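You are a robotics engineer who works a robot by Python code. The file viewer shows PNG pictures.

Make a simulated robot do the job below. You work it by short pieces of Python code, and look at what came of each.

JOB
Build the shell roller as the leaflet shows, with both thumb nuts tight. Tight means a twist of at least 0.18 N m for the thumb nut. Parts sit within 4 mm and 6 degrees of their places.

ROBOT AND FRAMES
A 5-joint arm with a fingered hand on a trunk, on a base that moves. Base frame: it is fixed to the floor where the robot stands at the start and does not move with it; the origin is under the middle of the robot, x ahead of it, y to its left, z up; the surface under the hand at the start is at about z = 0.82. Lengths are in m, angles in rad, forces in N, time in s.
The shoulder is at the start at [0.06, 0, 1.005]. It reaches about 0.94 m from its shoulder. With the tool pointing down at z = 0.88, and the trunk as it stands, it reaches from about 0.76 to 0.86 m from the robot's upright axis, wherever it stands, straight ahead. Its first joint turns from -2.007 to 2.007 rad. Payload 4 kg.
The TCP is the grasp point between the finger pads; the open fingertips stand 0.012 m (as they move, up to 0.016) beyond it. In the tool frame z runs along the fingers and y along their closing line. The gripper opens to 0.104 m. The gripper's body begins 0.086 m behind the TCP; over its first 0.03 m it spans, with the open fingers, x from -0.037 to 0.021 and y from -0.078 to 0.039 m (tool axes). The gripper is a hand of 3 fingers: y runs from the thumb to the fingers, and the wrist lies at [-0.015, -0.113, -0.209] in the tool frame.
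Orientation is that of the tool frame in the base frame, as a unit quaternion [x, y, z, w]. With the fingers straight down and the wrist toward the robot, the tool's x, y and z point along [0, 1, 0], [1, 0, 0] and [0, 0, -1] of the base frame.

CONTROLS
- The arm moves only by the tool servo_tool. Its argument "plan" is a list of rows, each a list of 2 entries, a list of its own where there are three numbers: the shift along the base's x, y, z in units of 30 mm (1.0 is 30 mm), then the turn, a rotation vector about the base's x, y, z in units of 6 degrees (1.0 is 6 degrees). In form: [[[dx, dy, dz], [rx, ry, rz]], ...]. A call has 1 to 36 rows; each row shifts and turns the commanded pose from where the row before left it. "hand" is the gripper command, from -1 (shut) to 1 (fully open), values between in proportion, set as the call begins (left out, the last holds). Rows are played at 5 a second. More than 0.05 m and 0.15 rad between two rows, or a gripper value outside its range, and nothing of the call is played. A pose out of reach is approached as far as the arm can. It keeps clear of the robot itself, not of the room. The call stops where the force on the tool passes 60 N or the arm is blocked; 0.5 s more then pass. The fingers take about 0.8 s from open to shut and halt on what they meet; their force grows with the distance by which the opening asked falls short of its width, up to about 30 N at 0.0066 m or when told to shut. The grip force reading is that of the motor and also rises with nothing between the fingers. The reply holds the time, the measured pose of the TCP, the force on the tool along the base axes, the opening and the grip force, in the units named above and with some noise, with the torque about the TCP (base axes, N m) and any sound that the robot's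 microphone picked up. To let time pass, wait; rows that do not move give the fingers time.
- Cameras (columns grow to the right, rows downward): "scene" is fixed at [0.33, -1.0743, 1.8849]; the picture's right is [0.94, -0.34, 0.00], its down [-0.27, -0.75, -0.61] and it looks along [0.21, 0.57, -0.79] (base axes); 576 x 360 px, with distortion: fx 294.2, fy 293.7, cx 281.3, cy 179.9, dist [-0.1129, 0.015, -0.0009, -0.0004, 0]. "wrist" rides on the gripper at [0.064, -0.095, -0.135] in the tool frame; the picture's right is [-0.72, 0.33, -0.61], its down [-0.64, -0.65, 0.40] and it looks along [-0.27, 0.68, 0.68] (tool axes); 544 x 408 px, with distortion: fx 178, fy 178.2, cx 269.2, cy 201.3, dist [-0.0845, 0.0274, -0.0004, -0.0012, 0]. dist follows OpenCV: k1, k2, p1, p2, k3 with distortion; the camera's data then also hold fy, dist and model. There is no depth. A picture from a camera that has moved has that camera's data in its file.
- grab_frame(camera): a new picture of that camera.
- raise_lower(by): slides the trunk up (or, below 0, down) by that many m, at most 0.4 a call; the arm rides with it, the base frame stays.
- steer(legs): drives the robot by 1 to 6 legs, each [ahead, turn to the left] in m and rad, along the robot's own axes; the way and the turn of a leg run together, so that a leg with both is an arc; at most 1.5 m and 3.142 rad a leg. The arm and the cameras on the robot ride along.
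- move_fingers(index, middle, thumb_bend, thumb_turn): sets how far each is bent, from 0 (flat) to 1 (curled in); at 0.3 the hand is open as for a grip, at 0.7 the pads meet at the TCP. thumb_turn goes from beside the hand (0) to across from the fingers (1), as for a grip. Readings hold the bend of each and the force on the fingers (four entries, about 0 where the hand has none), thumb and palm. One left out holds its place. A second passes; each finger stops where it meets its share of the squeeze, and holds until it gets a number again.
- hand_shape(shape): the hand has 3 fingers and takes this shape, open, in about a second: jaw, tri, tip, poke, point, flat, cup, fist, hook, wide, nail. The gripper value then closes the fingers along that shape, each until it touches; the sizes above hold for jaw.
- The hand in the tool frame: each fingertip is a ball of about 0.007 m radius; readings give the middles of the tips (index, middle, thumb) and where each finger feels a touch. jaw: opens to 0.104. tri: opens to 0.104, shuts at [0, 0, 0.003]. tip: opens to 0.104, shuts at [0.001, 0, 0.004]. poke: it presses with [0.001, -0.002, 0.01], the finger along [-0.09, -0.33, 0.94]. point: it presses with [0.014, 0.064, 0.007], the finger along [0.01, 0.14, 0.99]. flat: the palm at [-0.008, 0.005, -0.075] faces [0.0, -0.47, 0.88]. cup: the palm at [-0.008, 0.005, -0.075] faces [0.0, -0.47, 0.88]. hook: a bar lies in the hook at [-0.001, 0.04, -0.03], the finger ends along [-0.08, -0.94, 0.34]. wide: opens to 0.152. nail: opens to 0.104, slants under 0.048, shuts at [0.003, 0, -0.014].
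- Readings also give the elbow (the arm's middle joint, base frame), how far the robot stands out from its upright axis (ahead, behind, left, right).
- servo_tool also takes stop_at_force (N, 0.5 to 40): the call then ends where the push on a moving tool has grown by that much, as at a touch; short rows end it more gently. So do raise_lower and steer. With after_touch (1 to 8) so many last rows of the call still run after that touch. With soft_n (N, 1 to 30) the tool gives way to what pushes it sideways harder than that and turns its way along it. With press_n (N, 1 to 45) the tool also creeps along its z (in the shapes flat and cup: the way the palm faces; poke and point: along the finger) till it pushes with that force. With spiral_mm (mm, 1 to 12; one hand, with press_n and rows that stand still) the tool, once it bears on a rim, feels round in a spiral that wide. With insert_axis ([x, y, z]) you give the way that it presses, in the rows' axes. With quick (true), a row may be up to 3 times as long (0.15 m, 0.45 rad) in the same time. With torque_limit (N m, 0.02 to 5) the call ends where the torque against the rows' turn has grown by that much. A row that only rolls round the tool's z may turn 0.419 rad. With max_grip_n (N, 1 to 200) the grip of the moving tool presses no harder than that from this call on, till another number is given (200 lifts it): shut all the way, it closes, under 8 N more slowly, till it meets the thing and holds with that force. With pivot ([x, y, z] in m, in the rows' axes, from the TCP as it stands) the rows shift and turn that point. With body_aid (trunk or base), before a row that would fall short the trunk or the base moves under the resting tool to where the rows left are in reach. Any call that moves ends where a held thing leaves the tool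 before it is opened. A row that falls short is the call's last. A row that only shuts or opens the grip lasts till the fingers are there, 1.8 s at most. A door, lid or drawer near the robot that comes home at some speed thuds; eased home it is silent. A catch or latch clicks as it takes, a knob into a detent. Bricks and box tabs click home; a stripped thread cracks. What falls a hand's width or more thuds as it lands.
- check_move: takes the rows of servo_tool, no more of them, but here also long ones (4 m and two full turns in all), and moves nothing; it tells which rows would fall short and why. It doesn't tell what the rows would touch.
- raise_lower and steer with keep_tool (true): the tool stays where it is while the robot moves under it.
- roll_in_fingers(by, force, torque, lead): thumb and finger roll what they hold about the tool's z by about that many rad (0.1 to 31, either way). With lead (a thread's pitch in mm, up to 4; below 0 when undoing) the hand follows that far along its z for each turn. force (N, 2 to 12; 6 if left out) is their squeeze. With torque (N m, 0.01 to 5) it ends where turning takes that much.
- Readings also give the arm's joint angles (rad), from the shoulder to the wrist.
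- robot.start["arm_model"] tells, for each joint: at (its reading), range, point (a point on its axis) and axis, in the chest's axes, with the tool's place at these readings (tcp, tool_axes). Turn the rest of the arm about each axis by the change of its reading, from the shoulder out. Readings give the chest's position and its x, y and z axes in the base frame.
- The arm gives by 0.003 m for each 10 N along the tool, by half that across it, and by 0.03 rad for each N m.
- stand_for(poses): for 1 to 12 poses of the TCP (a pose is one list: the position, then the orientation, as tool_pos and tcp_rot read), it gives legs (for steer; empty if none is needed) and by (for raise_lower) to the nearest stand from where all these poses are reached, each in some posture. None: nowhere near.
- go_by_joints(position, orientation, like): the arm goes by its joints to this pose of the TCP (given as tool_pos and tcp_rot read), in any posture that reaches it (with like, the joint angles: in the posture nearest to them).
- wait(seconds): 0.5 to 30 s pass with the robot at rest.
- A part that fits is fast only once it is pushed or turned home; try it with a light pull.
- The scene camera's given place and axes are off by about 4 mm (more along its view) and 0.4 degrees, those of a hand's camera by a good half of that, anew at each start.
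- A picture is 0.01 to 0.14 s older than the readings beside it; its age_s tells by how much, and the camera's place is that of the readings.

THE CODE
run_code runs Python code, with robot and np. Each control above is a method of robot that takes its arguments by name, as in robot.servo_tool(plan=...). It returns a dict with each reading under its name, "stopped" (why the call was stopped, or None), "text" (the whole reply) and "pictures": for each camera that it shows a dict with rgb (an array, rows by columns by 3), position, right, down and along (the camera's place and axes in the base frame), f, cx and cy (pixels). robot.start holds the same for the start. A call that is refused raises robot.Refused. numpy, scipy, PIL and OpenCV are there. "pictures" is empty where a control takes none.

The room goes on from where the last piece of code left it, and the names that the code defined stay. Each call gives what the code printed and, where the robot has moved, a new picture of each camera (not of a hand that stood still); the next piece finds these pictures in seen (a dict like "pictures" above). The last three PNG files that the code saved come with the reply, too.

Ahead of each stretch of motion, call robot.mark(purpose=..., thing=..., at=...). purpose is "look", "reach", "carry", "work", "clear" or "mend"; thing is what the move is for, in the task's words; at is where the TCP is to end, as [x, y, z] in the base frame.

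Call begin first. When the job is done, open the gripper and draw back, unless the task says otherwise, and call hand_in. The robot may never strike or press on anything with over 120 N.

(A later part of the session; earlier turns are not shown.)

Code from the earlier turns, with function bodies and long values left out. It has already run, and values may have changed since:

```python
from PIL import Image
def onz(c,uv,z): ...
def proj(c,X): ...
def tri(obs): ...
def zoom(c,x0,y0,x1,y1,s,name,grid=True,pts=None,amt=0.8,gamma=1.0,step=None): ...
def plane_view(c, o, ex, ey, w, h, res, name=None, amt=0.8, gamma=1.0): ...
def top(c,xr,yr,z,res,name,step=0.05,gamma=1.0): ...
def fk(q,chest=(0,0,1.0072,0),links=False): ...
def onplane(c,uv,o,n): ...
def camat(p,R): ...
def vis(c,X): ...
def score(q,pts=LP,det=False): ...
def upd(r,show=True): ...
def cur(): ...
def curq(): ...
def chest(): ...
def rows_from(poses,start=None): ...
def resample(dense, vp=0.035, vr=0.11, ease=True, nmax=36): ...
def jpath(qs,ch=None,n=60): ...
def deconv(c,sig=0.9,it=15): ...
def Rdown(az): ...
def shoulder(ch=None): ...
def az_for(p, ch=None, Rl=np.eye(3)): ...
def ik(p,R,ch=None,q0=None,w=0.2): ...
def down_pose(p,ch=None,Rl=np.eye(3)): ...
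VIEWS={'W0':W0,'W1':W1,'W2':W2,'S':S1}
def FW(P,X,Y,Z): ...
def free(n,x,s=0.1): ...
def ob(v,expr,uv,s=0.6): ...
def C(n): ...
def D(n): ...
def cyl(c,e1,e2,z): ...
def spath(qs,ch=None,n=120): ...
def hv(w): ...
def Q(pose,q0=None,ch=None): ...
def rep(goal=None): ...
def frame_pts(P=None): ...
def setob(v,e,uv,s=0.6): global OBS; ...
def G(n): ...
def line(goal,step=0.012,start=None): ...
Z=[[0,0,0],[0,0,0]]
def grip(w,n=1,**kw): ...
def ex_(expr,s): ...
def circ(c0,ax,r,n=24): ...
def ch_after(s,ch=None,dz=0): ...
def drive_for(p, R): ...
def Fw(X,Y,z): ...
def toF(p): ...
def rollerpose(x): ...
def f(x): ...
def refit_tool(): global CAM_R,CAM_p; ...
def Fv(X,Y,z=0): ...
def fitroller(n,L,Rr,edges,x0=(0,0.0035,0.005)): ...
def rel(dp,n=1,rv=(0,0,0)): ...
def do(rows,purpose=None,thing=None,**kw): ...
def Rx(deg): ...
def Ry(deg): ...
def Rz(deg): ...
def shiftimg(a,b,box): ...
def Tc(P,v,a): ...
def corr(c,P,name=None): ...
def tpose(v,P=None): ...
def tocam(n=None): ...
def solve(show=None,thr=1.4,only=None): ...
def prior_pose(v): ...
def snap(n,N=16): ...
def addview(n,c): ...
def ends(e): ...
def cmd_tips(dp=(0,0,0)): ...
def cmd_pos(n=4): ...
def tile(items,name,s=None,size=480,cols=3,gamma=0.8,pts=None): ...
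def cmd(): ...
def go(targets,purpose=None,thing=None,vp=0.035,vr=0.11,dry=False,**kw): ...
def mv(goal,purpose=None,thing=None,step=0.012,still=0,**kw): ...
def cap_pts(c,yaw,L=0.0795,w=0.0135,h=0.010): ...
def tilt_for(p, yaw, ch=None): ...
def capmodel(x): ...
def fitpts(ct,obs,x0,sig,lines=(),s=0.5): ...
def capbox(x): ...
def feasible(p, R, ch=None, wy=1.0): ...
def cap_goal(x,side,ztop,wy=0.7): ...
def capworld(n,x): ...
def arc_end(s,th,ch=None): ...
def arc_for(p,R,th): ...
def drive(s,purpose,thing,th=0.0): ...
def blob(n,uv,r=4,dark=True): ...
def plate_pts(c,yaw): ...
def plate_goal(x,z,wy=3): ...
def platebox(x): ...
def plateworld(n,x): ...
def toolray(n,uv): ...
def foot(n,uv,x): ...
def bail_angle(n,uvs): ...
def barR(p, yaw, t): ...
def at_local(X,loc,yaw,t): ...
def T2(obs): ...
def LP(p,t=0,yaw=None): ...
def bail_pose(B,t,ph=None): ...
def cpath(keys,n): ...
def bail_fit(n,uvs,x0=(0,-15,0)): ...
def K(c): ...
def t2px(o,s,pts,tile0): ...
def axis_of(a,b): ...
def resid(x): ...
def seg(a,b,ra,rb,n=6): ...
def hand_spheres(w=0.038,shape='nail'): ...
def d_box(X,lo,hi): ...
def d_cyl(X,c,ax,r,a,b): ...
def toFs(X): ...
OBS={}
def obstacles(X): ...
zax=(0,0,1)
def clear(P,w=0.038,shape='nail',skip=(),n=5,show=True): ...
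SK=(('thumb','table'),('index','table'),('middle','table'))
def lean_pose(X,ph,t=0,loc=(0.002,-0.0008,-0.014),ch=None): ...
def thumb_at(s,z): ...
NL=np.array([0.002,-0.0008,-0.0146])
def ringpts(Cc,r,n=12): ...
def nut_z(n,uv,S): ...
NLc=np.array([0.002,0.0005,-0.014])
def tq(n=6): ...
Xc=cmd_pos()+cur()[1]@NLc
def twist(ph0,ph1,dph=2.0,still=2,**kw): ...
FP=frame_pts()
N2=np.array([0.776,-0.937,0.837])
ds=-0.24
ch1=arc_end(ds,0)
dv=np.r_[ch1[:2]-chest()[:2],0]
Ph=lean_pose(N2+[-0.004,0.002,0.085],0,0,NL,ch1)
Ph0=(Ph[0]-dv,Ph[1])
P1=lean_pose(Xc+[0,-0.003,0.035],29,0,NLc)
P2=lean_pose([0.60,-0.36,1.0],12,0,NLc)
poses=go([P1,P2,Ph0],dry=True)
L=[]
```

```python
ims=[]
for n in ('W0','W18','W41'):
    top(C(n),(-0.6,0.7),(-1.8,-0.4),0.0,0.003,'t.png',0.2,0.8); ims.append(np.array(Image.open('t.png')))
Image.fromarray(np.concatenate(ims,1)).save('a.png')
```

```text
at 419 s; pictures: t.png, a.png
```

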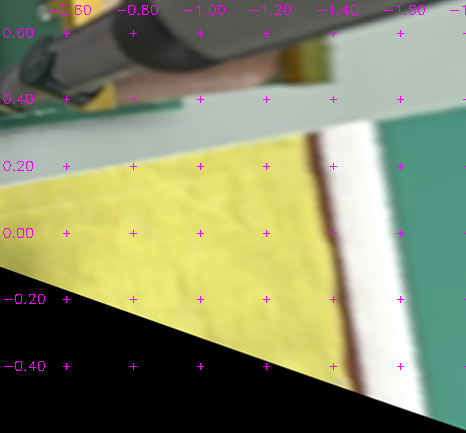

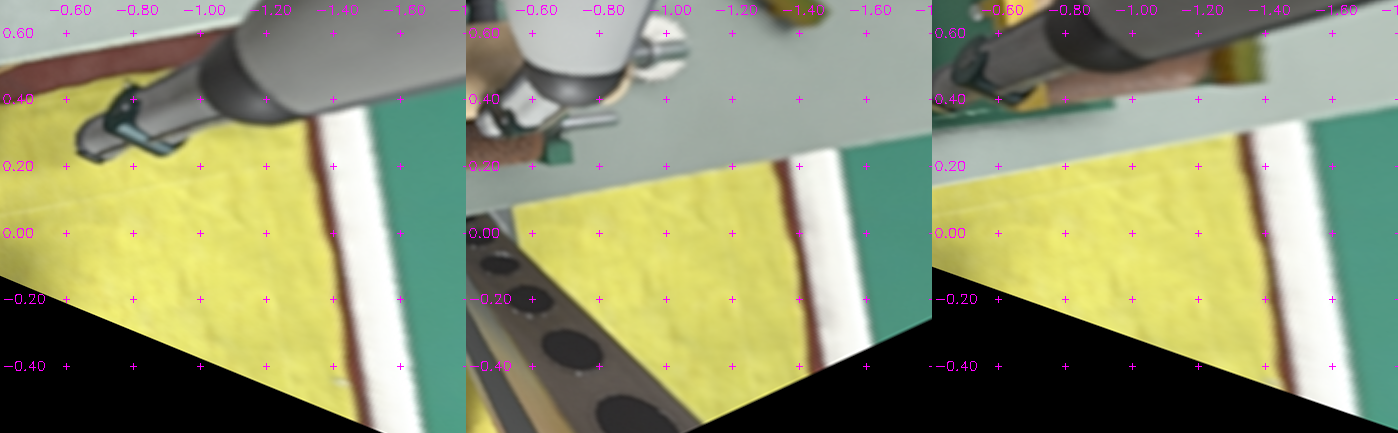

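```python
ds=-0.39; ch1=arc_end(ds,0); dv=np.r_[ch1[:2]-chest()[:2],0]
Ph=lean_pose(N2+[-0.006,0.0,0.10],0,0,NL,ch1); Ph0=(Ph[0]-dv,Ph[1]); print(Ph0[0],ik(*Ph0))
P1=lean_pose(Xc+[0,-0.003,0.035],29,0,NLc)
P2=lean_pose([0.60,-0.32,1.0],12,0,NLc)
poses=go([P1,P2,Ph0],dry=True)
print(sorted(clear(P,w=0.034,show=False)[0] for P in poses)[:4])
print(sorted(clear((Ph0[0]+dv*k/20,Ph0[1]),w=0.034,show=False)[0] for k in range(21))[:2])
go([P1,P2,Ph0],'reach','thumb nut')
drive(ds,'reach','thumb nut')
c=snap('W93',12)
zoom(D('W93'),130,150,330,350,5,'a.png',amt=0,gamma=0.8,pts=proj(C('W93'),[N2]))
```

```text
[ 0.7165 -0.5529  0.9224] (array([ 1.9201,  0.651 ,  1.3689,  0.4759, -0.0001]), np.float64(4.156679344807183e-06), np.float64(0.0001230215952366381))
18 rows; q end [ 1.9201  0.651   1.3689  0.4759 -0.0001]
[ 0.492 -0.111  0.96 ] low 0.945
[ 0.495 -0.116  0.981] low 0.967
[ 0.513 -0.144  0.982] low 0.968
[ 0.529 -0.172  0.982] low 0.968
[ 0.545 -0.201  0.982] low 0.968
[ 0.559 -0.231  0.982] low 0.968
[ 0.573 -0.261  0.982] low 0.969
[ 0.586 -0.291  0.983] low 0.97
[ 0.6   -0.32   0.986] low 0.974
[ 0.616 -0.349  0.988] low 0.977
[ 0.631 -0.378  0.986] low 0.976
[ 0.647 -0.407  0.981] low 0.971
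[ 0.661 -0.436  0.974] low 0.964
[ 0.676 -0.464  0.964] low 0.954
[ 0.689 -0.491  0.953] low 0.943
[ 0.702 -0.519  0.94 ] low 0.93
[ 0.711 -0.541  0.929] low 0.919
[ 0.716 -0.553  0.922] low 0.912
every row is in reach
fingertips at the last pose, as now bent (base frame): [[0.741, -0.556, 0.937], [0.712, -0.56, 0.973], [0.691, -0.545, 0.937]]
[(8.3, 'index', 'nutR'), (27.0, 'thumb', 'nutR'), (32.4, 'thumb', 'nutR'), (42.7, 'thumb', 'rbowl')]
[(42.4, 'thumb', 'bbowl'), (42.4, 'thumb', 'bbowl')]
t 422.7 stop=None p=[ 0.717  -0.5535  0.9232] F=[-0.3, -0.5, 0.0] T=[-0.02, -0.01, 0.01] w=0.0348 g=0.1 err mm [ 0.5 -0.6  0.8] deg [ 0.  -0.4 -0.3]
t 425.1 stop=None p=[ 0.7678 -0.9279  0.9235] F=[-0.1, 0.3, -0.3] T=[0.0, 0.0, 0.03] w=0.0348 g=0.1
chest [ 0.104  -0.8578  1.007   1.7064] planned [ 0.1062 -0.8702  1.0066  1.7095]
at 425 s; pictures: scene, wrist, a.png
```

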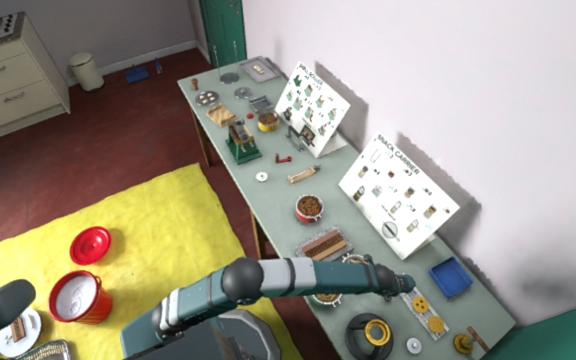

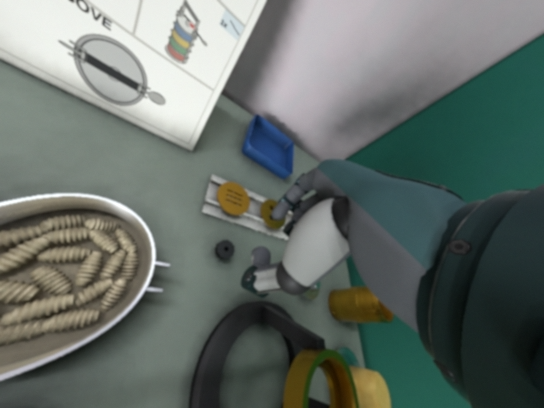

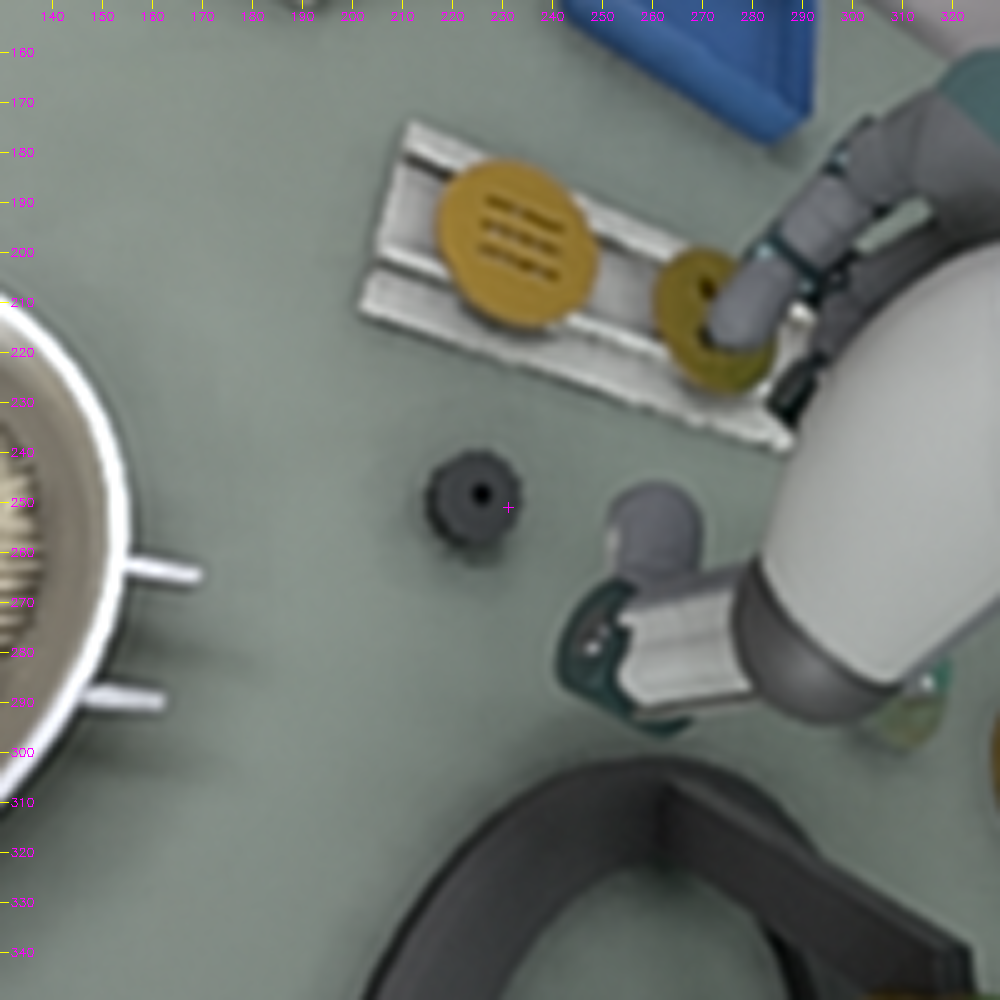

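```python
c=C('W93'); N2=onz(c,(225.8,248.4),0.837)[0]; print(N2)
print(T2([('W93',(225.8,248.4)),('S9',(387.8,296.7))]))
print('rack corner',T2([('W93',(201.5,212)),('S9',(389.5,282))]),T2([('W93',(211.5,173.5)),('S9',(403,272))]))
print('die',T2([('W93',(233,198)),('S9',(405,285.3))]))
print(onz(c,[(201.5,212),(240,224.5),(287,239.5)],0.826))
print(onz(c,[(205,203),(243,213)],0.835))
top(c,(0.68,0.92),(-1.06,-0.82),0.83,0.00025,'a.png',0.02,0.8)
```

```text
[ 0.7764 -0.9286  0.837 ]
(array([ 0.7809, -0.933 ,  0.8251]), [[-0.1, 0.1], [0.1, -0.0]])
rack corner (array([ 0.8241, -0.8848,  0.8062]), [[-0.2, 0.6], [0.2, -0.2]]) (array([ 0.8882, -0.8713,  0.8185]), [[0.3, 1.2], [0.2, -0.5]])
die (array([ 0.8661, -0.9193,  0.8202]), [[-0.1, 0.8], [0.2, -0.3]])
[[ 0.8143 -0.8817  0.826 ]
 [ 0.8253 -0.9427  0.826 ]
 [ 0.8427 -1.0408  0.826 ]]
[[ 0.8244 -0.8793  0.835 ]
 [ 0.8408 -0.9381  0.835 ]]
at 425 s; pictures: a.png
```

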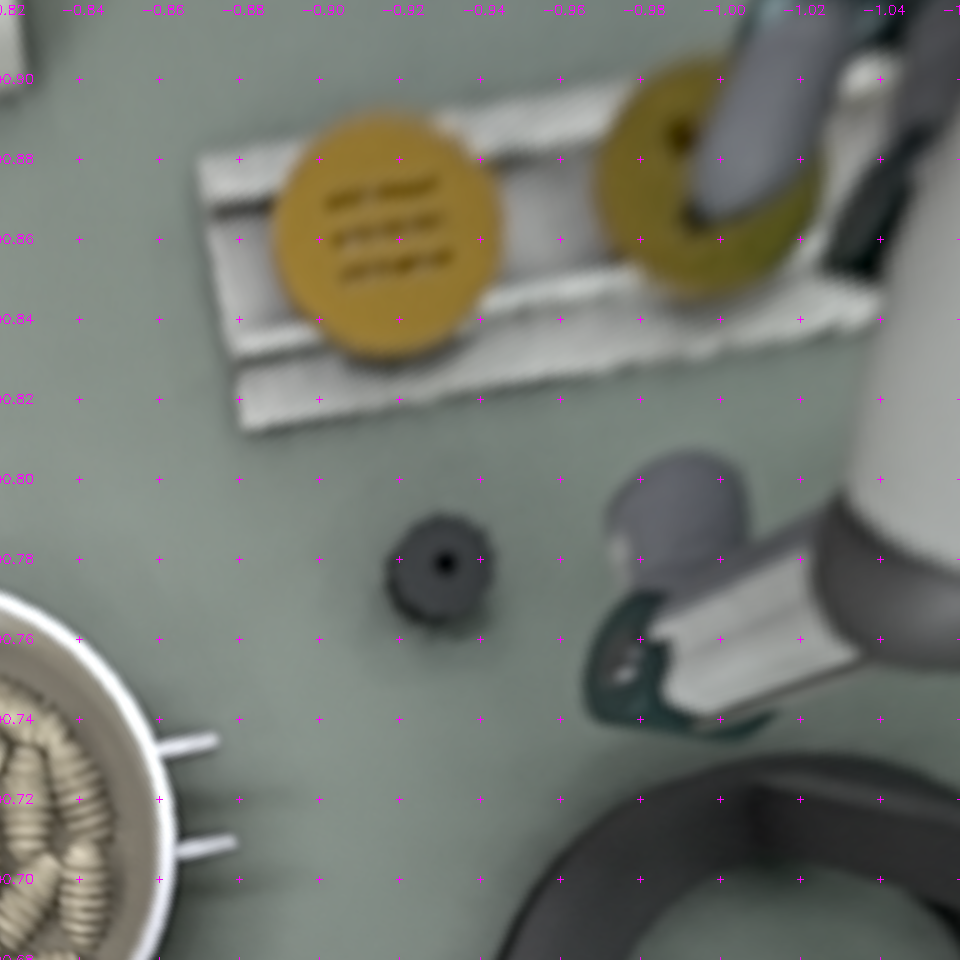

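```python
NL=np.array([0.0028,-0.0002,-0.0146])
KK=cpath([[*(cmd_pos()+cur()[1]@NL),0],[N2[0]-0.001,N2[1],0.885,0],[N2[0],N2[1],0.850,0]],8)
poses=[lean_pose(k[:3],0,0,NL) for k in KK]
robot.mark(purpose='reach',thing='thumb nut',at=list(map(float,lean_pose([N2[0],N2[1],0.8322],0,0,NL)[0])))
r=do(rows_from(poses,cmd())+[Z])
c=snap('W94',12)
zoom(D('W94'),220,195,300,275,11,'a.png',amt=0,gamma=0.7,pts=proj(C('W94'),np.r_[[N2],ringpts(N2,0.012)]))
```

```text
t 427.0 stop=None p=[ 0.7761 -0.9318  0.8357] F=[0.6, -0.3, -0.5] T=[0.02, 0.01, -0.01] w=0.0348 g=0.1
   F-frame [ 0.1885 -0.9041  0.8357] tips [[0.002, 0.0238, -0.0138], [-0.0085, -0.0021, -0.0487], [0.0015, -0.0257, -0.0147]] [0.0, 0.1, 0.1, 0.1, 0.0, 0.0]
at 427 s; pictures: scene, wrist, a.png
```

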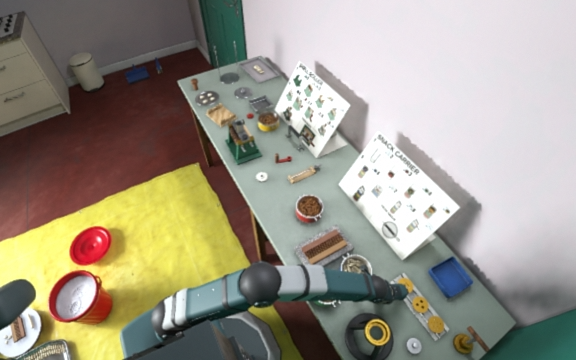

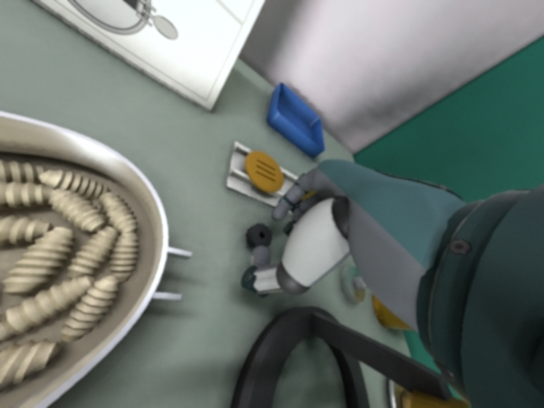

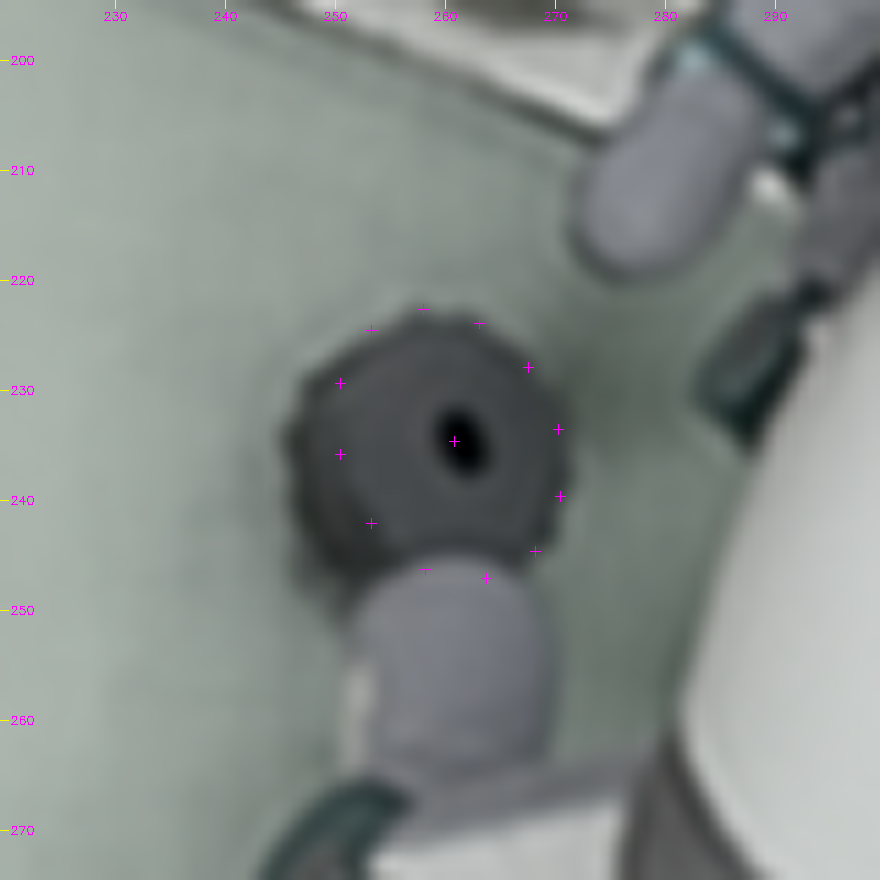

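```python
N2=onz(C('W94'),(261.5,234.8),0.837)[0]; print(N2)
mv(lean_pose([N2[0],N2[1],0.8322],0,0,NL),step=0.005)
r=grip(0.012,2,max_grip_n=6)
c=snap('W95',10)
p,R=tpose('W95'); print(R.T@(N2-p))
zoom(D('W95'),235,195,305,265,12,'a.png',amt=0,gamma=0.6,pts=proj(C('W95'),np.r_[[N2],ringpts(N2,0.012)]))
```

```text
[ 0.7767 -0.9294  0.837 ]
t 428.3 stop=None p=[ 0.7756 -0.9317  0.8174] F=[-0.4, -0.5, 0.3] T=[0.01, 0.04, -0.03] w=0.0348 g=0.1 err mm [-0.6  0.5 -0.2] deg [-0.2  0.   0. ]
t 429.8 stop=None p=[ 0.7756 -0.9317  0.8177] F=[-0.6, 0.0, 1.4] T=[0.0, 0.0, 0.02] w=0.0204 g=6.4
   > mean force: [0.06, 0.3, 0.23]
   > touch: [[0.0011, 0.0119, -0.0142], -, [0.003, -0.0132, -0.0156]]
[[0.0019, 0.0168, -0.014], [-0.0084, -0.0028, -0.0525], [0.0016, -0.0193, -0.0142]] [4.8, 0.0, 0.0, 0.1, 4.9, 0.1]
[ 0.0026  0.0002 -0.0193]
at 430 s; pictures: scene, wrist, a.png
```

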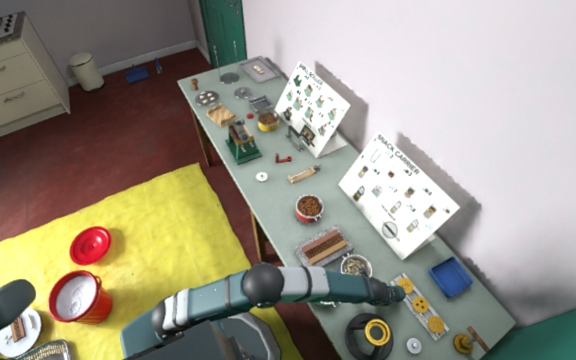

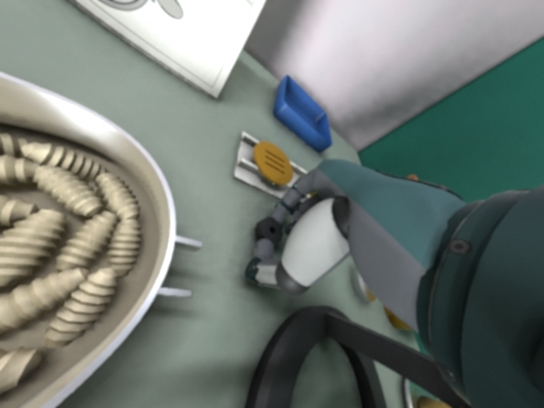

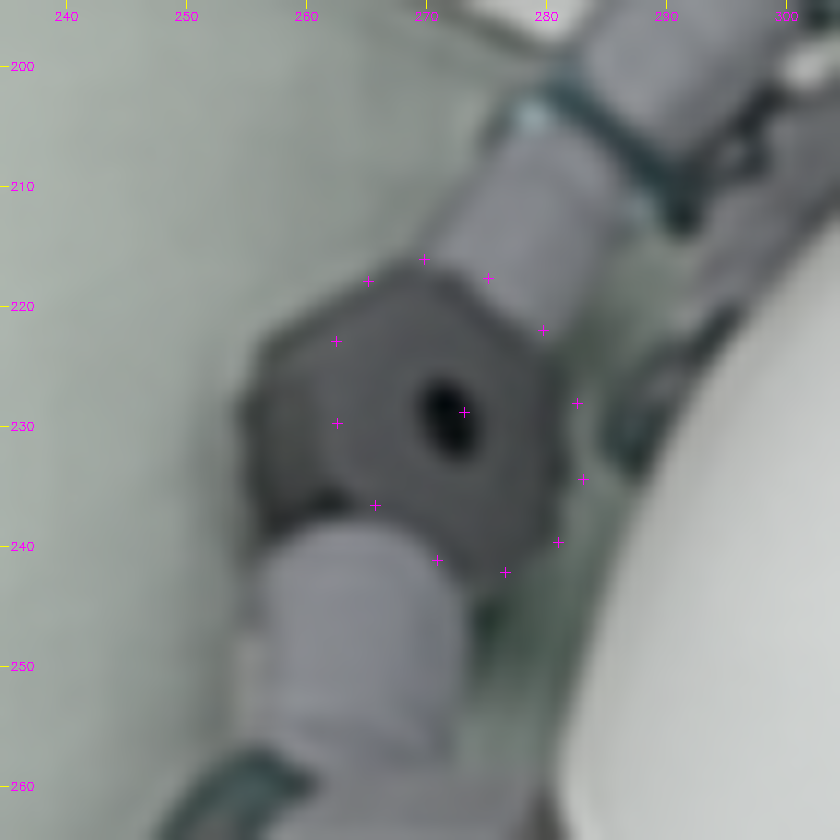

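```python
SL=Fw(0,0.0608,0.9613)+[-0.0006,-0.0002,0]
for ds in (0.40,0.48,0.56,0.64,0.72):
    ch1=arc_end(ds,0); sh=shoulder(ch1); print('ds',ds,'shoulder',sh.round(3),'to stud',np.linalg.norm(SL[:2]-sh[:2]).round(3),'to red gear',np.linalg.norm(np.array([0.59,0.175])-sh[:2]).round(3))
    for ph in (-25,-15,0,10,18):
        P=lean_pose([SL[0],SL[1],0.957],ph,0,NLc,ch1); o=[x for x in clear(P,w=0.024,show=False) if x[2] in ('tube','nutR') or x[1] in ('cam','roll','palm')]
        print('   ',ph,np.degrees(np.arctan2(P[1][1,1],P[1][0,1])).round(0),o[:3],ik(*P,ch1)[0].round(2))
```

```text
ds 0.4 shoulder [ 0.042 -0.402  1.005] to stud 0.598 to red gear 0.796
    -25 73.0 [(5.2, 'thumb', 'tube'), (31.0, 'middle', 'tube'), (41.1, 'roll', 'tube')] [ 0.95  0.35  1.82  0.21 -0.66]
    -15 61.0 [(8.3, 'thumb', 'tube'), (28.3, 'middle', 'tube'), (40.8, 'roll', 'tube')] [ 0.96  0.38  1.76  0.32 -0.42]
    0 41.0 [(14.8, 'thumb', 'tube'), (21.6, 'middle', 'tube'), (37.0, 'roll', 'tube')] [ 0.98  0.38  1.74  0.38 -0.  ]
    10 28.0 [(16.1, 'middle', 'tube'), (17.0, 'thumb', 'tube'), (28.1, 'palm', 'tube')] [1.   0.37 1.78 0.33 0.28]
    18 18.0 [(12.0, 'middle', 'tube'), (16.0, 'palm', 'tube'), (17.6, 'thumb', 'tube')] [1.   0.35 1.83 0.25 0.5 ]
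ds 0.48 shoulder [ 0.031 -0.323  1.005] to stud 0.556 to red gear 0.749
    -25 66.0 [(10.7, 'thumb', 'tube'), (31.5, 'middle', 'tube'), (43.9, 'roll', 'tube')] [ 1.07  0.24  1.97  0.16 -0.66]
    -15 55.0 [(13.8, 'thumb', 'tube'), (28.5, 'middle', 'tube'), (42.8, 'roll', 'tube')] [ 1.08  0.27  1.92  0.27 -0.42]
    0 34.0 [(19.7, 'thumb', 'tube'), (21.3, 'middle', 'tube'), (38.4, 'roll', 'tube')] [ 1.1   0.27  1.9   0.33 -0.  ]
    10 21.0 [(16.0, 'middle', 'tube'), (22.1, 'thumb', 'tube'), (24.0, 'palm', 'tube')] [1.12 0.26 1.94 0.28 0.28]
    18 11.0 [(11.7, 'palm', 'tube'), (12.4, 'middle', 'tube'), (22.4, 'thumb', 'tube')] [1.12 0.24 1.99 0.2  0.49]
ds 0.56 shoulder [ 0.02  -0.244  1.005] to stud 0.523 to red gear 0.707
    -25 58.0 [(16.3, 'thumb', 'tube'), (30.8, 'middle', 'tube'), (47.4, 'roll', 'tube')] [ 1.2   0.16  2.09  0.13 -0.66]
    -15 47.0 [(19.9, 'thumb', 'tube'), (27.6, 'middle', 'tube'), (45.5, 'roll', 'tube')] [ 1.22  0.18  2.03  0.24 -0.42]
    0 27.0 [(21.3, 'middle', 'tube'), (25.2, 'thumb', 'tube'), (34.8, 'palm', 'tube')] [ 1.24  0.19  2.01  0.29 -0.  ]
    10 13.0 [(16.3, 'middle', 'tube'), (19.6, 'palm', 'tube'), (27.4, 'thumb', 'tube')] [1.25 0.17 2.05 0.25 0.28]
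    18 3.0 [(7.7, 'palm', 'tube'), (13.3, 'middle', 'tube'), (27.9, 'thumb', 'tube')] [1.26 0.16 2.1  0.17 0.49]
ds 0.64 shoulder [ 0.009 -0.165  1.005] to stud 0.5 to red gear 0.673
    -25 49.0 [(21.4, 'thumb', 'tube'), (30.2, 'middle', 'tube'), (50.9, 'index', 'tube')] [ 1.35  0.1   2.16  0.12 -0.66]
    -15 38.0 [(26.5, 'thumb', 'tube'), (26.6, 'middle', 'tube'), (48.5, 'index', 'tube')] [ 1.37  0.12  2.11  0.22 -0.42]
    0 18.0 [(21.0, 'middle', 'tube'), (30.6, 'palm', 'tube'), (31.2, 'thumb', 'tube')] [ 1.39  0.13  2.09  0.28 -0.  ]
    10 4.0 [(15.5, 'palm', 'tube'), (17.2, 'middle', 'tube'), (33.0, 'thumb', 'tube')] [1.41 0.11 2.13 0.23 0.28]
    18 -6.0 [(5.4, 'palm', 'tube'), (7.8, 'middle', 'tube'), (27.5, 'index', 'tube')] [1.41 0.1  2.18 0.16 0.49]
ds 0.72 shoulder [-0.002 -0.085  1.005] to stud 0.489 to red gear 0.646
    -25 40.0 [(27.0, 'thumb', 'tube'), (29.5, 'middle', 'tube'), (49.0, 'index', 'tube')] [ 1.51  0.07  2.2   0.11 -0.66]
    -15 29.0 [(25.8, 'middle', 'tube'), (32.3, 'thumb', 'tube'), (46.3, 'index', 'tube')] [ 1.53  0.09  2.14  0.22 -0.42]
    0 9.0 [(20.4, 'middle', 'tube'), (26.4, 'palm', 'tube'), (37.2, 'thumb', 'tube')] [ 1.55  0.1   2.13  0.27 -0.  ]
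    10 -5.0 [(12.2, 'middle', 'tube'), (12.2, 'palm', 'tube'), (33.3, 'index', 'tube')] [1.57 0.09 2.16 0.23 0.28]
    18 -15.0 [(2.4, 'middle', 'tube'), (5.2, 'palm', 'tube'), (20.6, 'index', 'tube')] [1.58 0.07 2.21 0.15 0.49]
at 430 s; pictures: none, as the robot has not moved
```

```python
NUTL=np.array([0.0028,-0.0006,-0.0036])
ds=0.52; ch1=arc_end(ds,0); dv=np.r_[ch1[:2]-chest()[:2],0]
Ph=lean_pose([SL[0],SL[1]+0.004,1.022],0,0,NUTL,ch1); Ph0=(Ph[0]-dv,Ph[1]); print(Ph0[0])
p,R=cur(); X0=p+R@NUTL; X1=Ph0[0]+Ph0[1]@NUTL
KK=cpath([[*X0,0],[X0[0]-0.003,X0[1]+0.002,0.89,0],[0.735,-0.84,0.975,0],[0.63,-0.65,1.015,0],[*X1,0]],20)
poses=[lean_pose(k[:3],0,0,NUTL) for k in KK]
print(sorted(clear(P,w=0.022,show=False,skip=SK)[0] for P in poses)[:3], np.abs(np.array(rows_from(poses,cmd()))).max(0))
print(sorted(clear((Ph0[0]+dv*k/40,Ph0[1]),w=0.022,show=False)[0] for k in range(42))[:2])
robot.mark(purpose='carry',thing='thumb nut',at=list(map(float,lean_pose(SL-[0,0,0.008],0,0,NUTL,ch1)[0])))
r=do(rows_from(poses,cmd()))
drive(ds,'carry','thumb nut')
c=snap('W96',12)
p,R=tpose('W96'); pts=np.r_[[SL,SL-[0,0,0.0158]],[p+R@np.array([0.0028,-0.0006,-0.019])]]
zoom(D('W96'),190,180,310,300,8,'a.png',amt=0,gamma=0.8,pts=proj(C('W96'),np.r_[pts,FP]))
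```

```text
[ 0.5516 -0.5079  1.0184]
[(39.1, 'thumb', 'bbowl'), (39.8, 'thumb', 'bbowl'), (42.6, 'thumb', 'bbowl')] [[0.7943 1.4121 0.8604]
 [0.0269 0.0029 0.7274]]
[(33.9, 'index', 'tube'), (33.9, 'index', 'tube')]
t 434.3 stop=None p=[ 0.5528 -0.5082  1.0176] F=[0.4, 0.2, -0.2] T=[0.0, -0.03, 0.02] w=0.0198 g=6.0
   > touch: [[0.0031, 0.012, -0.0131], -, [0.0026, -0.0127, -0.0147]]
   F-frame [ 0.0144 -0.458   1.0176] tips [[0.0025, 0.0167, -0.014], [-0.0076, -0.0016, -0.0588], [0.0013, -0.0185, -0.0149]] [5.4, 0.1, 0.0, 0.0, 5.5, 0.0]
t 437.2 stop=None p=[ 0.4951 -0.0193  1.0184] F=[0.8, -0.4, -0.3] T=[0.0, 0.01, -0.02] w=0.0198 g=6.2
   > touch: [[0.0029, 0.0117, -0.0131], -, [0.0029, -0.0131, -0.0147]]
chest [ 0.0407 -0.3597  1.0064  1.6908] planned [ 0.0337 -0.343   1.007   1.7065]
at 437 s; pictures: scene, wrist, a.png
```

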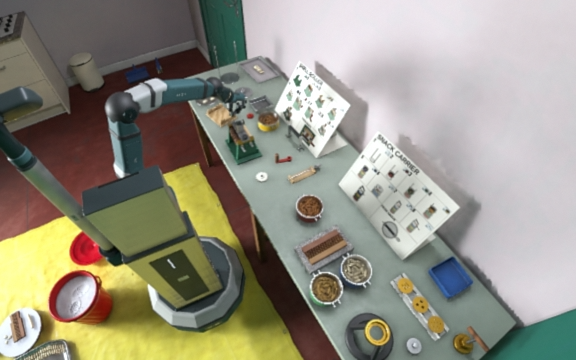

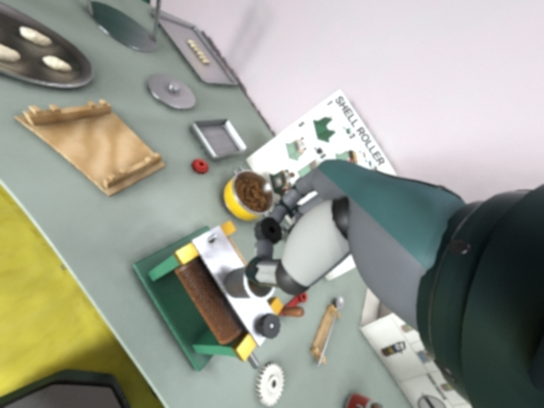

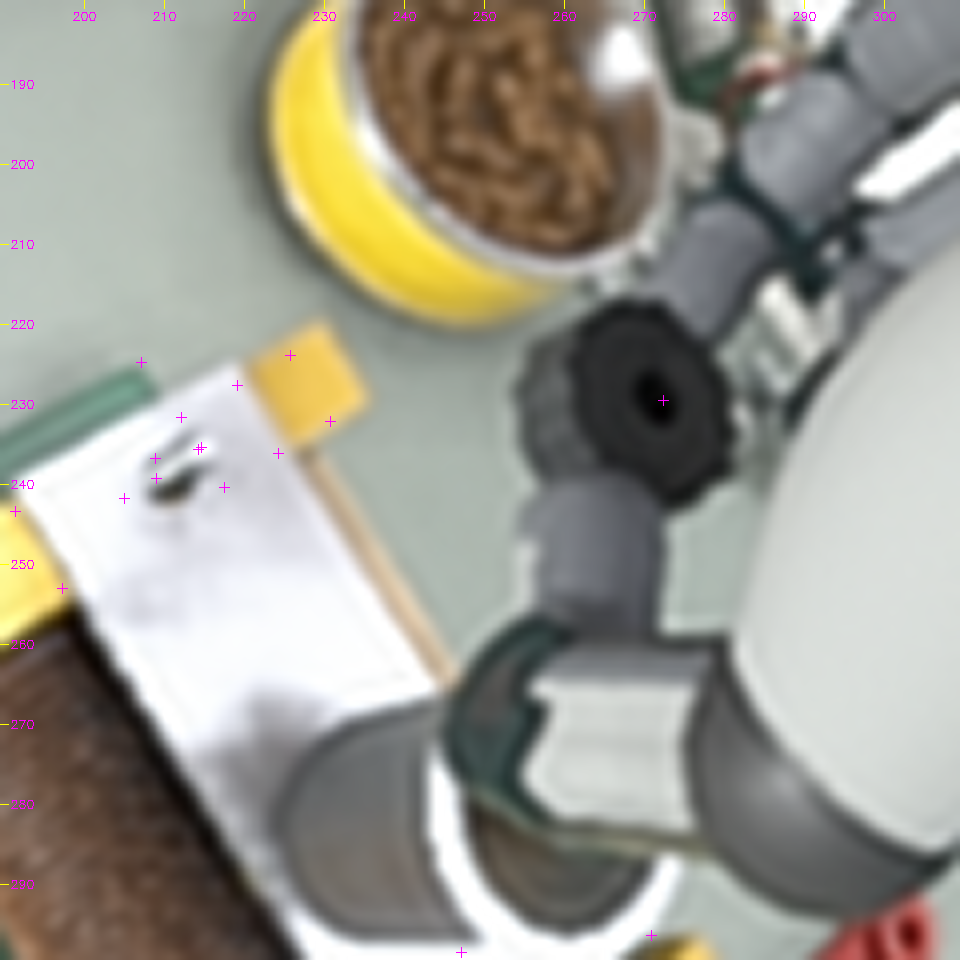

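```python
p,R=cmd(); X0=p+R@NUTL
KK=cpath([[*X0,0],[SL[0]+0.002,SL[1]-0.003,1.002,0],[*(SL+[0,0,0.009]),0]],8)
poses=[lean_pose(k[:3],0,0,NUTL) for k in KK]
print(sorted(clear(P,w=0.022,show=False,skip=SK)[0] for P in poses)[:3])
r=do(rows_from(poses,cmd())+[Z]*2)
c=snap('W97',16)
p,R=tpose('W97'); print('nut bottom',p+R@NUTL,'stud',SL,'cmd',cmd_pos()+R@NUTL)
pts=np.r_[[SL,SL-[0,0,0.008],SL-[0,0,0.0158]],[p+R@np.array([0.0028,-0.0006,-0.019])]]
zoom(D('W97'),225,200,295,270,13,'a.png',amt=0,gamma=0.9,pts=proj(C('W97'),pts))
```

```text
[(17.5, 'index', 'stud'), (20.0, 'index', 'stud'), (25.2, 'index', 'stud')]
t 439.3 stop=None p=[0.4819 0.0042 0.9656] F=[-0.4, -0.3, -0.2] T=[0.02, -0.02, -0.01] w=0.0198 g=5.9
   > mean force: [0.14, 0.0, 0.15]
   > touch: [[0.0018, 0.0121, -0.0131], -, [0.0027, -0.0123, -0.0148]]
   F-frame [0.0018 0.0591 0.9656] tips [[0.0025, 0.0167, -0.014], [-0.0076, -0.0016, -0.0588], [0.0013, -0.0185, -0.0149]] [5.5, 0.0, 0.1, 0.1, 5.5, 0.1]
nut bottom [0.4794 0.0061 0.9694] stud [0.4793 0.0054 0.9613] cmd [0.4795 0.0055 0.9702]
at 439 s; pictures: scene, wrist, a.png
```

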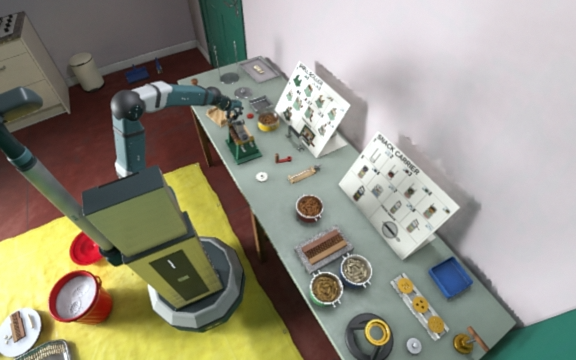

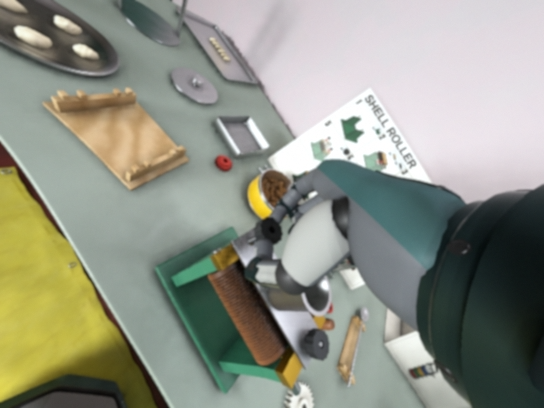

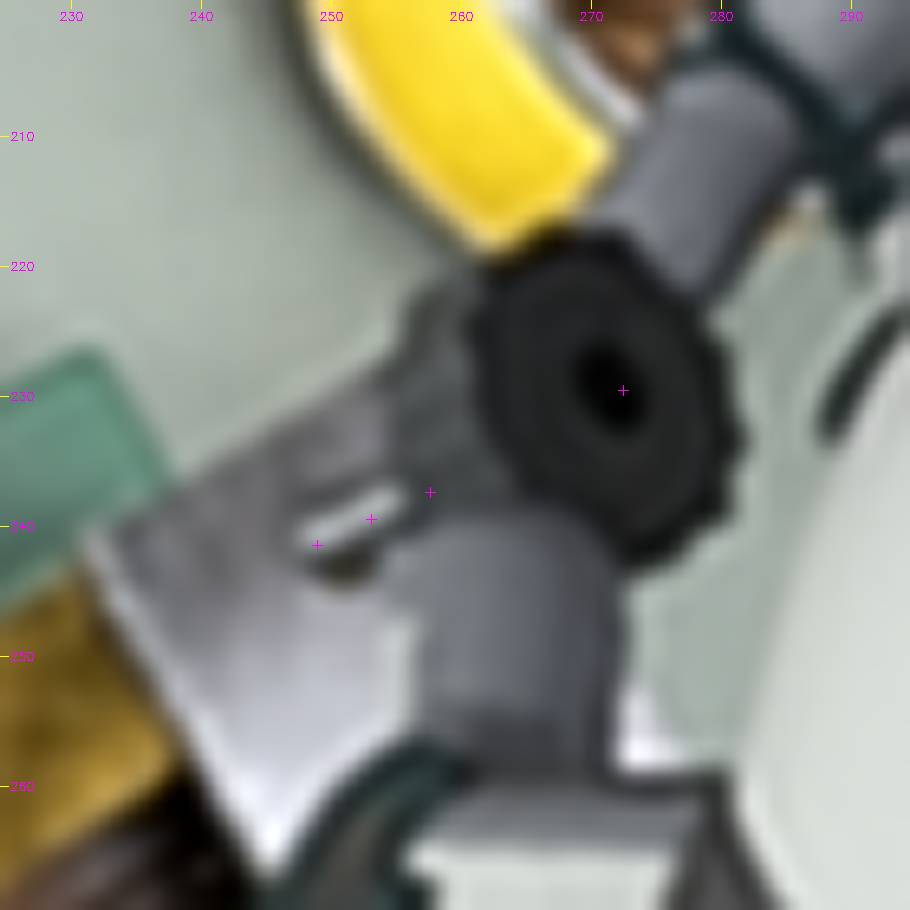

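```python
c=C('W97'); Sb=onz(c,(249.3,240.4),0.9455)[0]; p,R=tpose('W97'); Hn=onz(c,(271.6,229.4),(p+R@np.array([0,0,-0.019]))[2])[0]; print(Sb,Hn)
print('nut 1:',onz(C('W83'),(247.3,240.8),0.9455)[0],onz(C('W83'),(272.3,229),tpose('W83')[0][2]+0.0195)[0], tpose('W83')[0], tpose('W86')[0])
d=np.r_[Sb[:2]-Hn[:2],0]+np.r_[(cur()[0]-cmd_pos())[:2],0]*0.5; print(d)
robot.mark(purpose='carry',thing='thumb nut',at=list(map(float,cur()[0]+d-[0,0,0.016])))
r=do(rel(d+[0,0,-0.004],2)+rel([0,0,-0.016],7),stop_at_force=3)
p,R=cur(); print('nut bottom',p+R@NUTL,'cmd',cmd_pos()+R@NUTL)
c=snap('W98',8)
zoom(D('W98'),225,200,295,270,13,'a.png',amt=0,gamma=0.9)
```

```text
[0.4803 0.0062 0.9455] [0.4785 0.0065 0.9848]
nut 1: [ 0.4925 -0.115   0.9455] [ 0.4913 -0.1151  0.9888] [ 0.4937 -0.1176  0.9693] [ 0.4944 -0.1181  0.9503]
[0.002  0.0001 0.    ]
t 441.9 stop=stopped in row 9: the force on the tool changed by as much as was asked; the commanded pose now lies on the row's line, as far along as the tool got p=[0.4824 0.0027 0.9496] F=[-0.9, 0.5, -1.0] T=[0.0, -0.06, 0.01] w=0.0197 g=5.6
   > touch: [[0.0021, 0.0116, -0.0119], -, [0.003, -0.0129, -0.0149]]
   > stopped in row 9: the force on the tool changed by as much as was asked; the commanded pose now lies on the row's line, as far along as the tool got
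   F-frame [0.0021 0.0576 0.9496] tips [[0.0025, 0.0167, -0.014], [-0.0076, -0.0016, -0.0588], [0.0032, -0.0197, -0.0147]] [5.7, 0.0, 0.1, 0.0, 6.3, 0.1]
nut bottom [0.4804 0.0047 0.9532] cmd [0.4817 0.0054 0.9531]
at 442 s; pictures: scene, wrist, a.png
```

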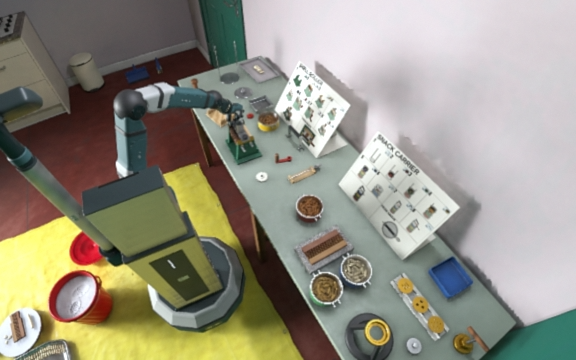

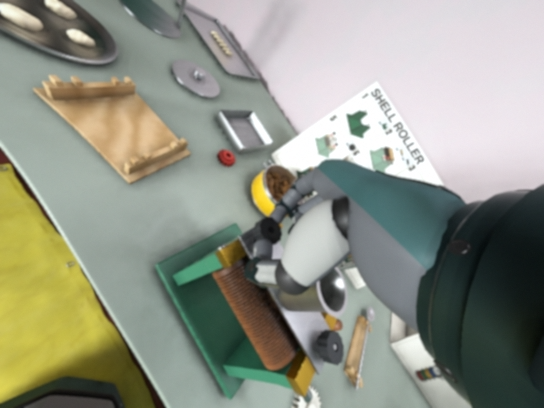

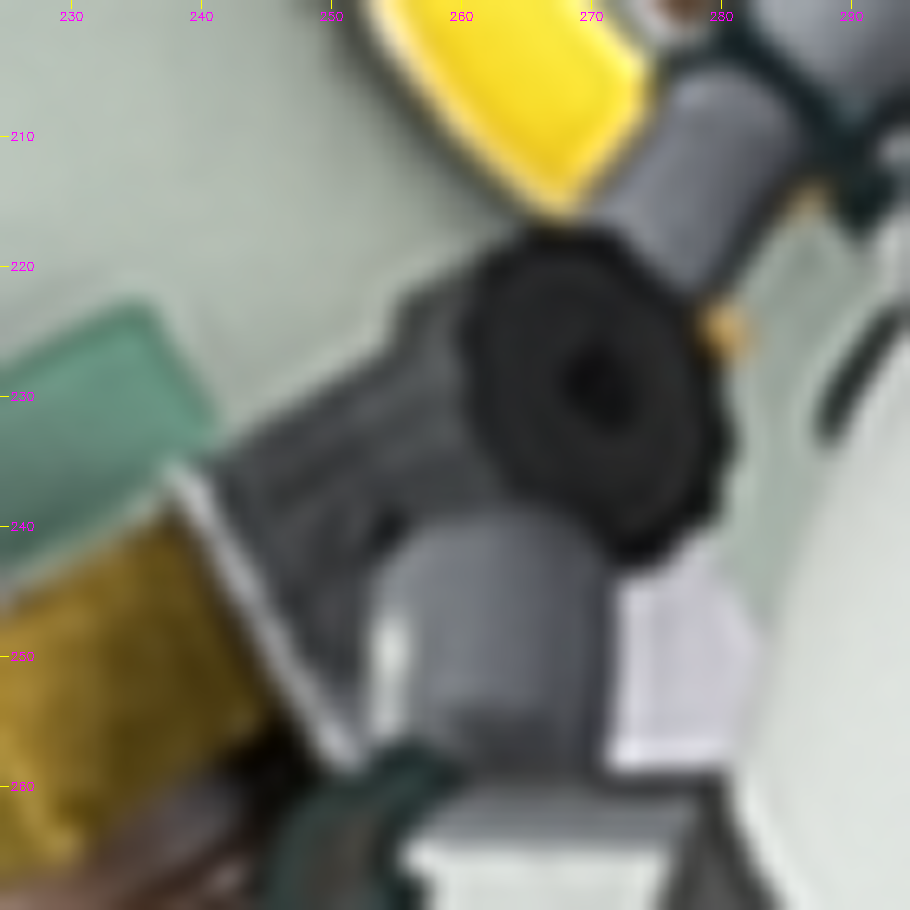

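```python
robot.mark(purpose='work',thing='thumb nut',at=list(map(float,cur()[0]-[0,0,0.006])))
def brief(r): print([l for l in r['text'].split('\n') if l.startswith(('t:','tool_pos','fingers rolled','strokes','stopped','gripper_w','mean','torque','sound'))])
r=upd(robot.roll_in_fingers(by=26,force=8,torque=0.12,lead=1.8),False); brief(r)
c=snap('W99',10)
zoom(D('W99'),225,200,295,270,13,'a.png',amt=0,gamma=0.8)
print(r['text'][-300:])
```

```text
['t: 501.2', 'tool_pos: [0.4833, 0.0036, 0.945]', 'torque: [0.03, 0.0, 0.01]', 'gripper_width: 0.0283', 'fingers rolled: 17.959', 'strokes: 30']
64, 1.3256]
trunk travel left (down, up): [-0.518, 0.472]
robot x, y, heading: [0.0394, -0.3595, 1.692]
stands out: [0.345, 0.286, 0.326, 0.543]
chest position: [0.0407, -0.3597, 1.0064]
chest axes: [[-0.1206, 0.9927, 0.0], [-0.9927, -0.1206, 0.0], [0.0, 0.0, 1.0]]
fingers rolled: 17.959
strokes: 30
at 501 s; pictures: scene, wrist, a.png
```

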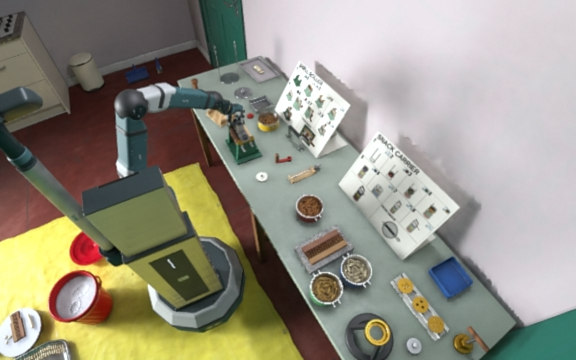

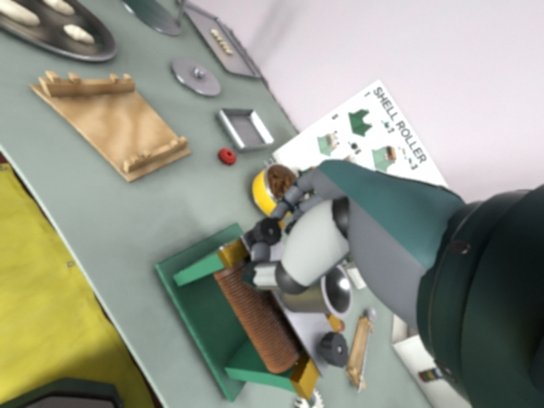

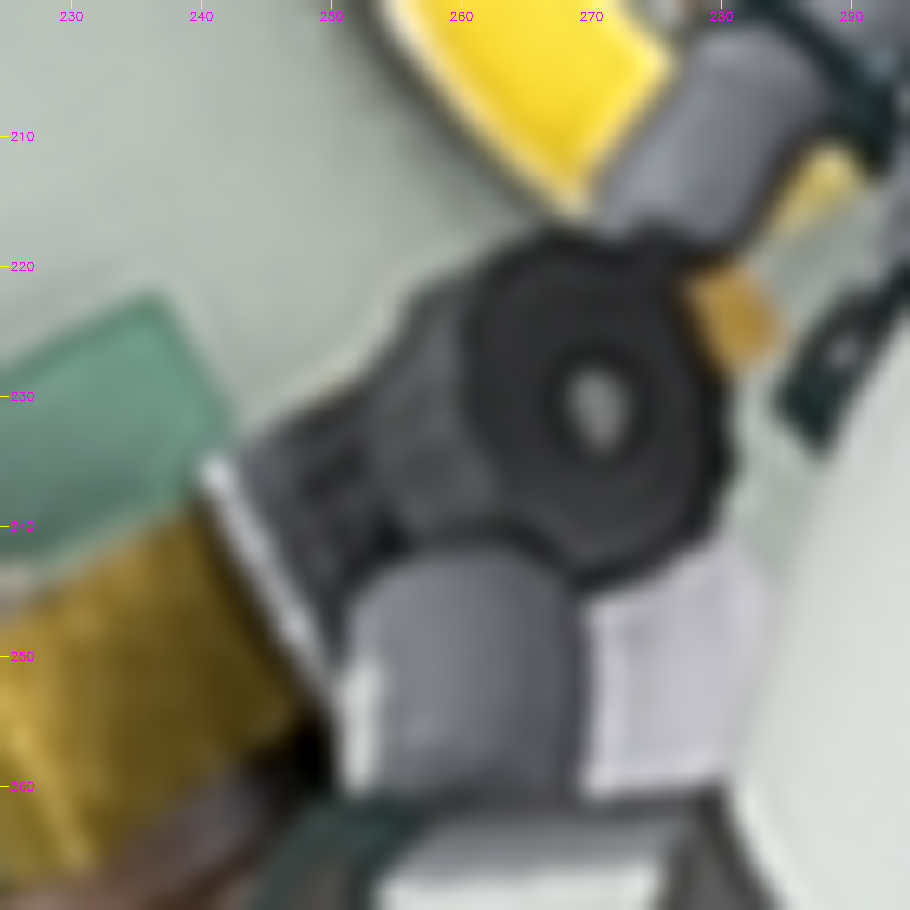

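```python
r=upd(robot.roll_in_fingers(by=7,force=8,torque=0.12,lead=1.8),False); brief(r)
c=snap('W100',10)
zoom(D('W100'),225,200,295,270,13,'a.png',amt=0,gamma=0.8)
print(r['text'][-200:], r['fingertips'],cmd_pos())
```

```text
['t: 520.1', 'tool_pos: [0.4813, 0.0032, 0.9452]', 'mean force: [0.07, -1.84, 0.05]', 'torque: [0.05, -0.01, -0.01]', 'gripper_width: 0.0195', 'fingers rolled: 2.391', 'strokes: 5', 'stopped: the wrist has no room to roll']
est position: [0.0407, -0.3599, 1.0064]
chest axes: [[-0.1203, 0.9927, 0.0002], [-0.9927, -0.1203, 0.0], [0.0001, -0.0002, 1.0]]
fingers rolled: 2.391
strokes: 5
stopped: the wrist has no room to roll [[0.0023, 0.0169, -0.013], [-0.008, -0.0027, -0.0572], [0.0018, -0.0188, -0.0151]] [0.4822 0.0026 0.9454]
at 520 s; pictures: scene, wrist, a.png
```

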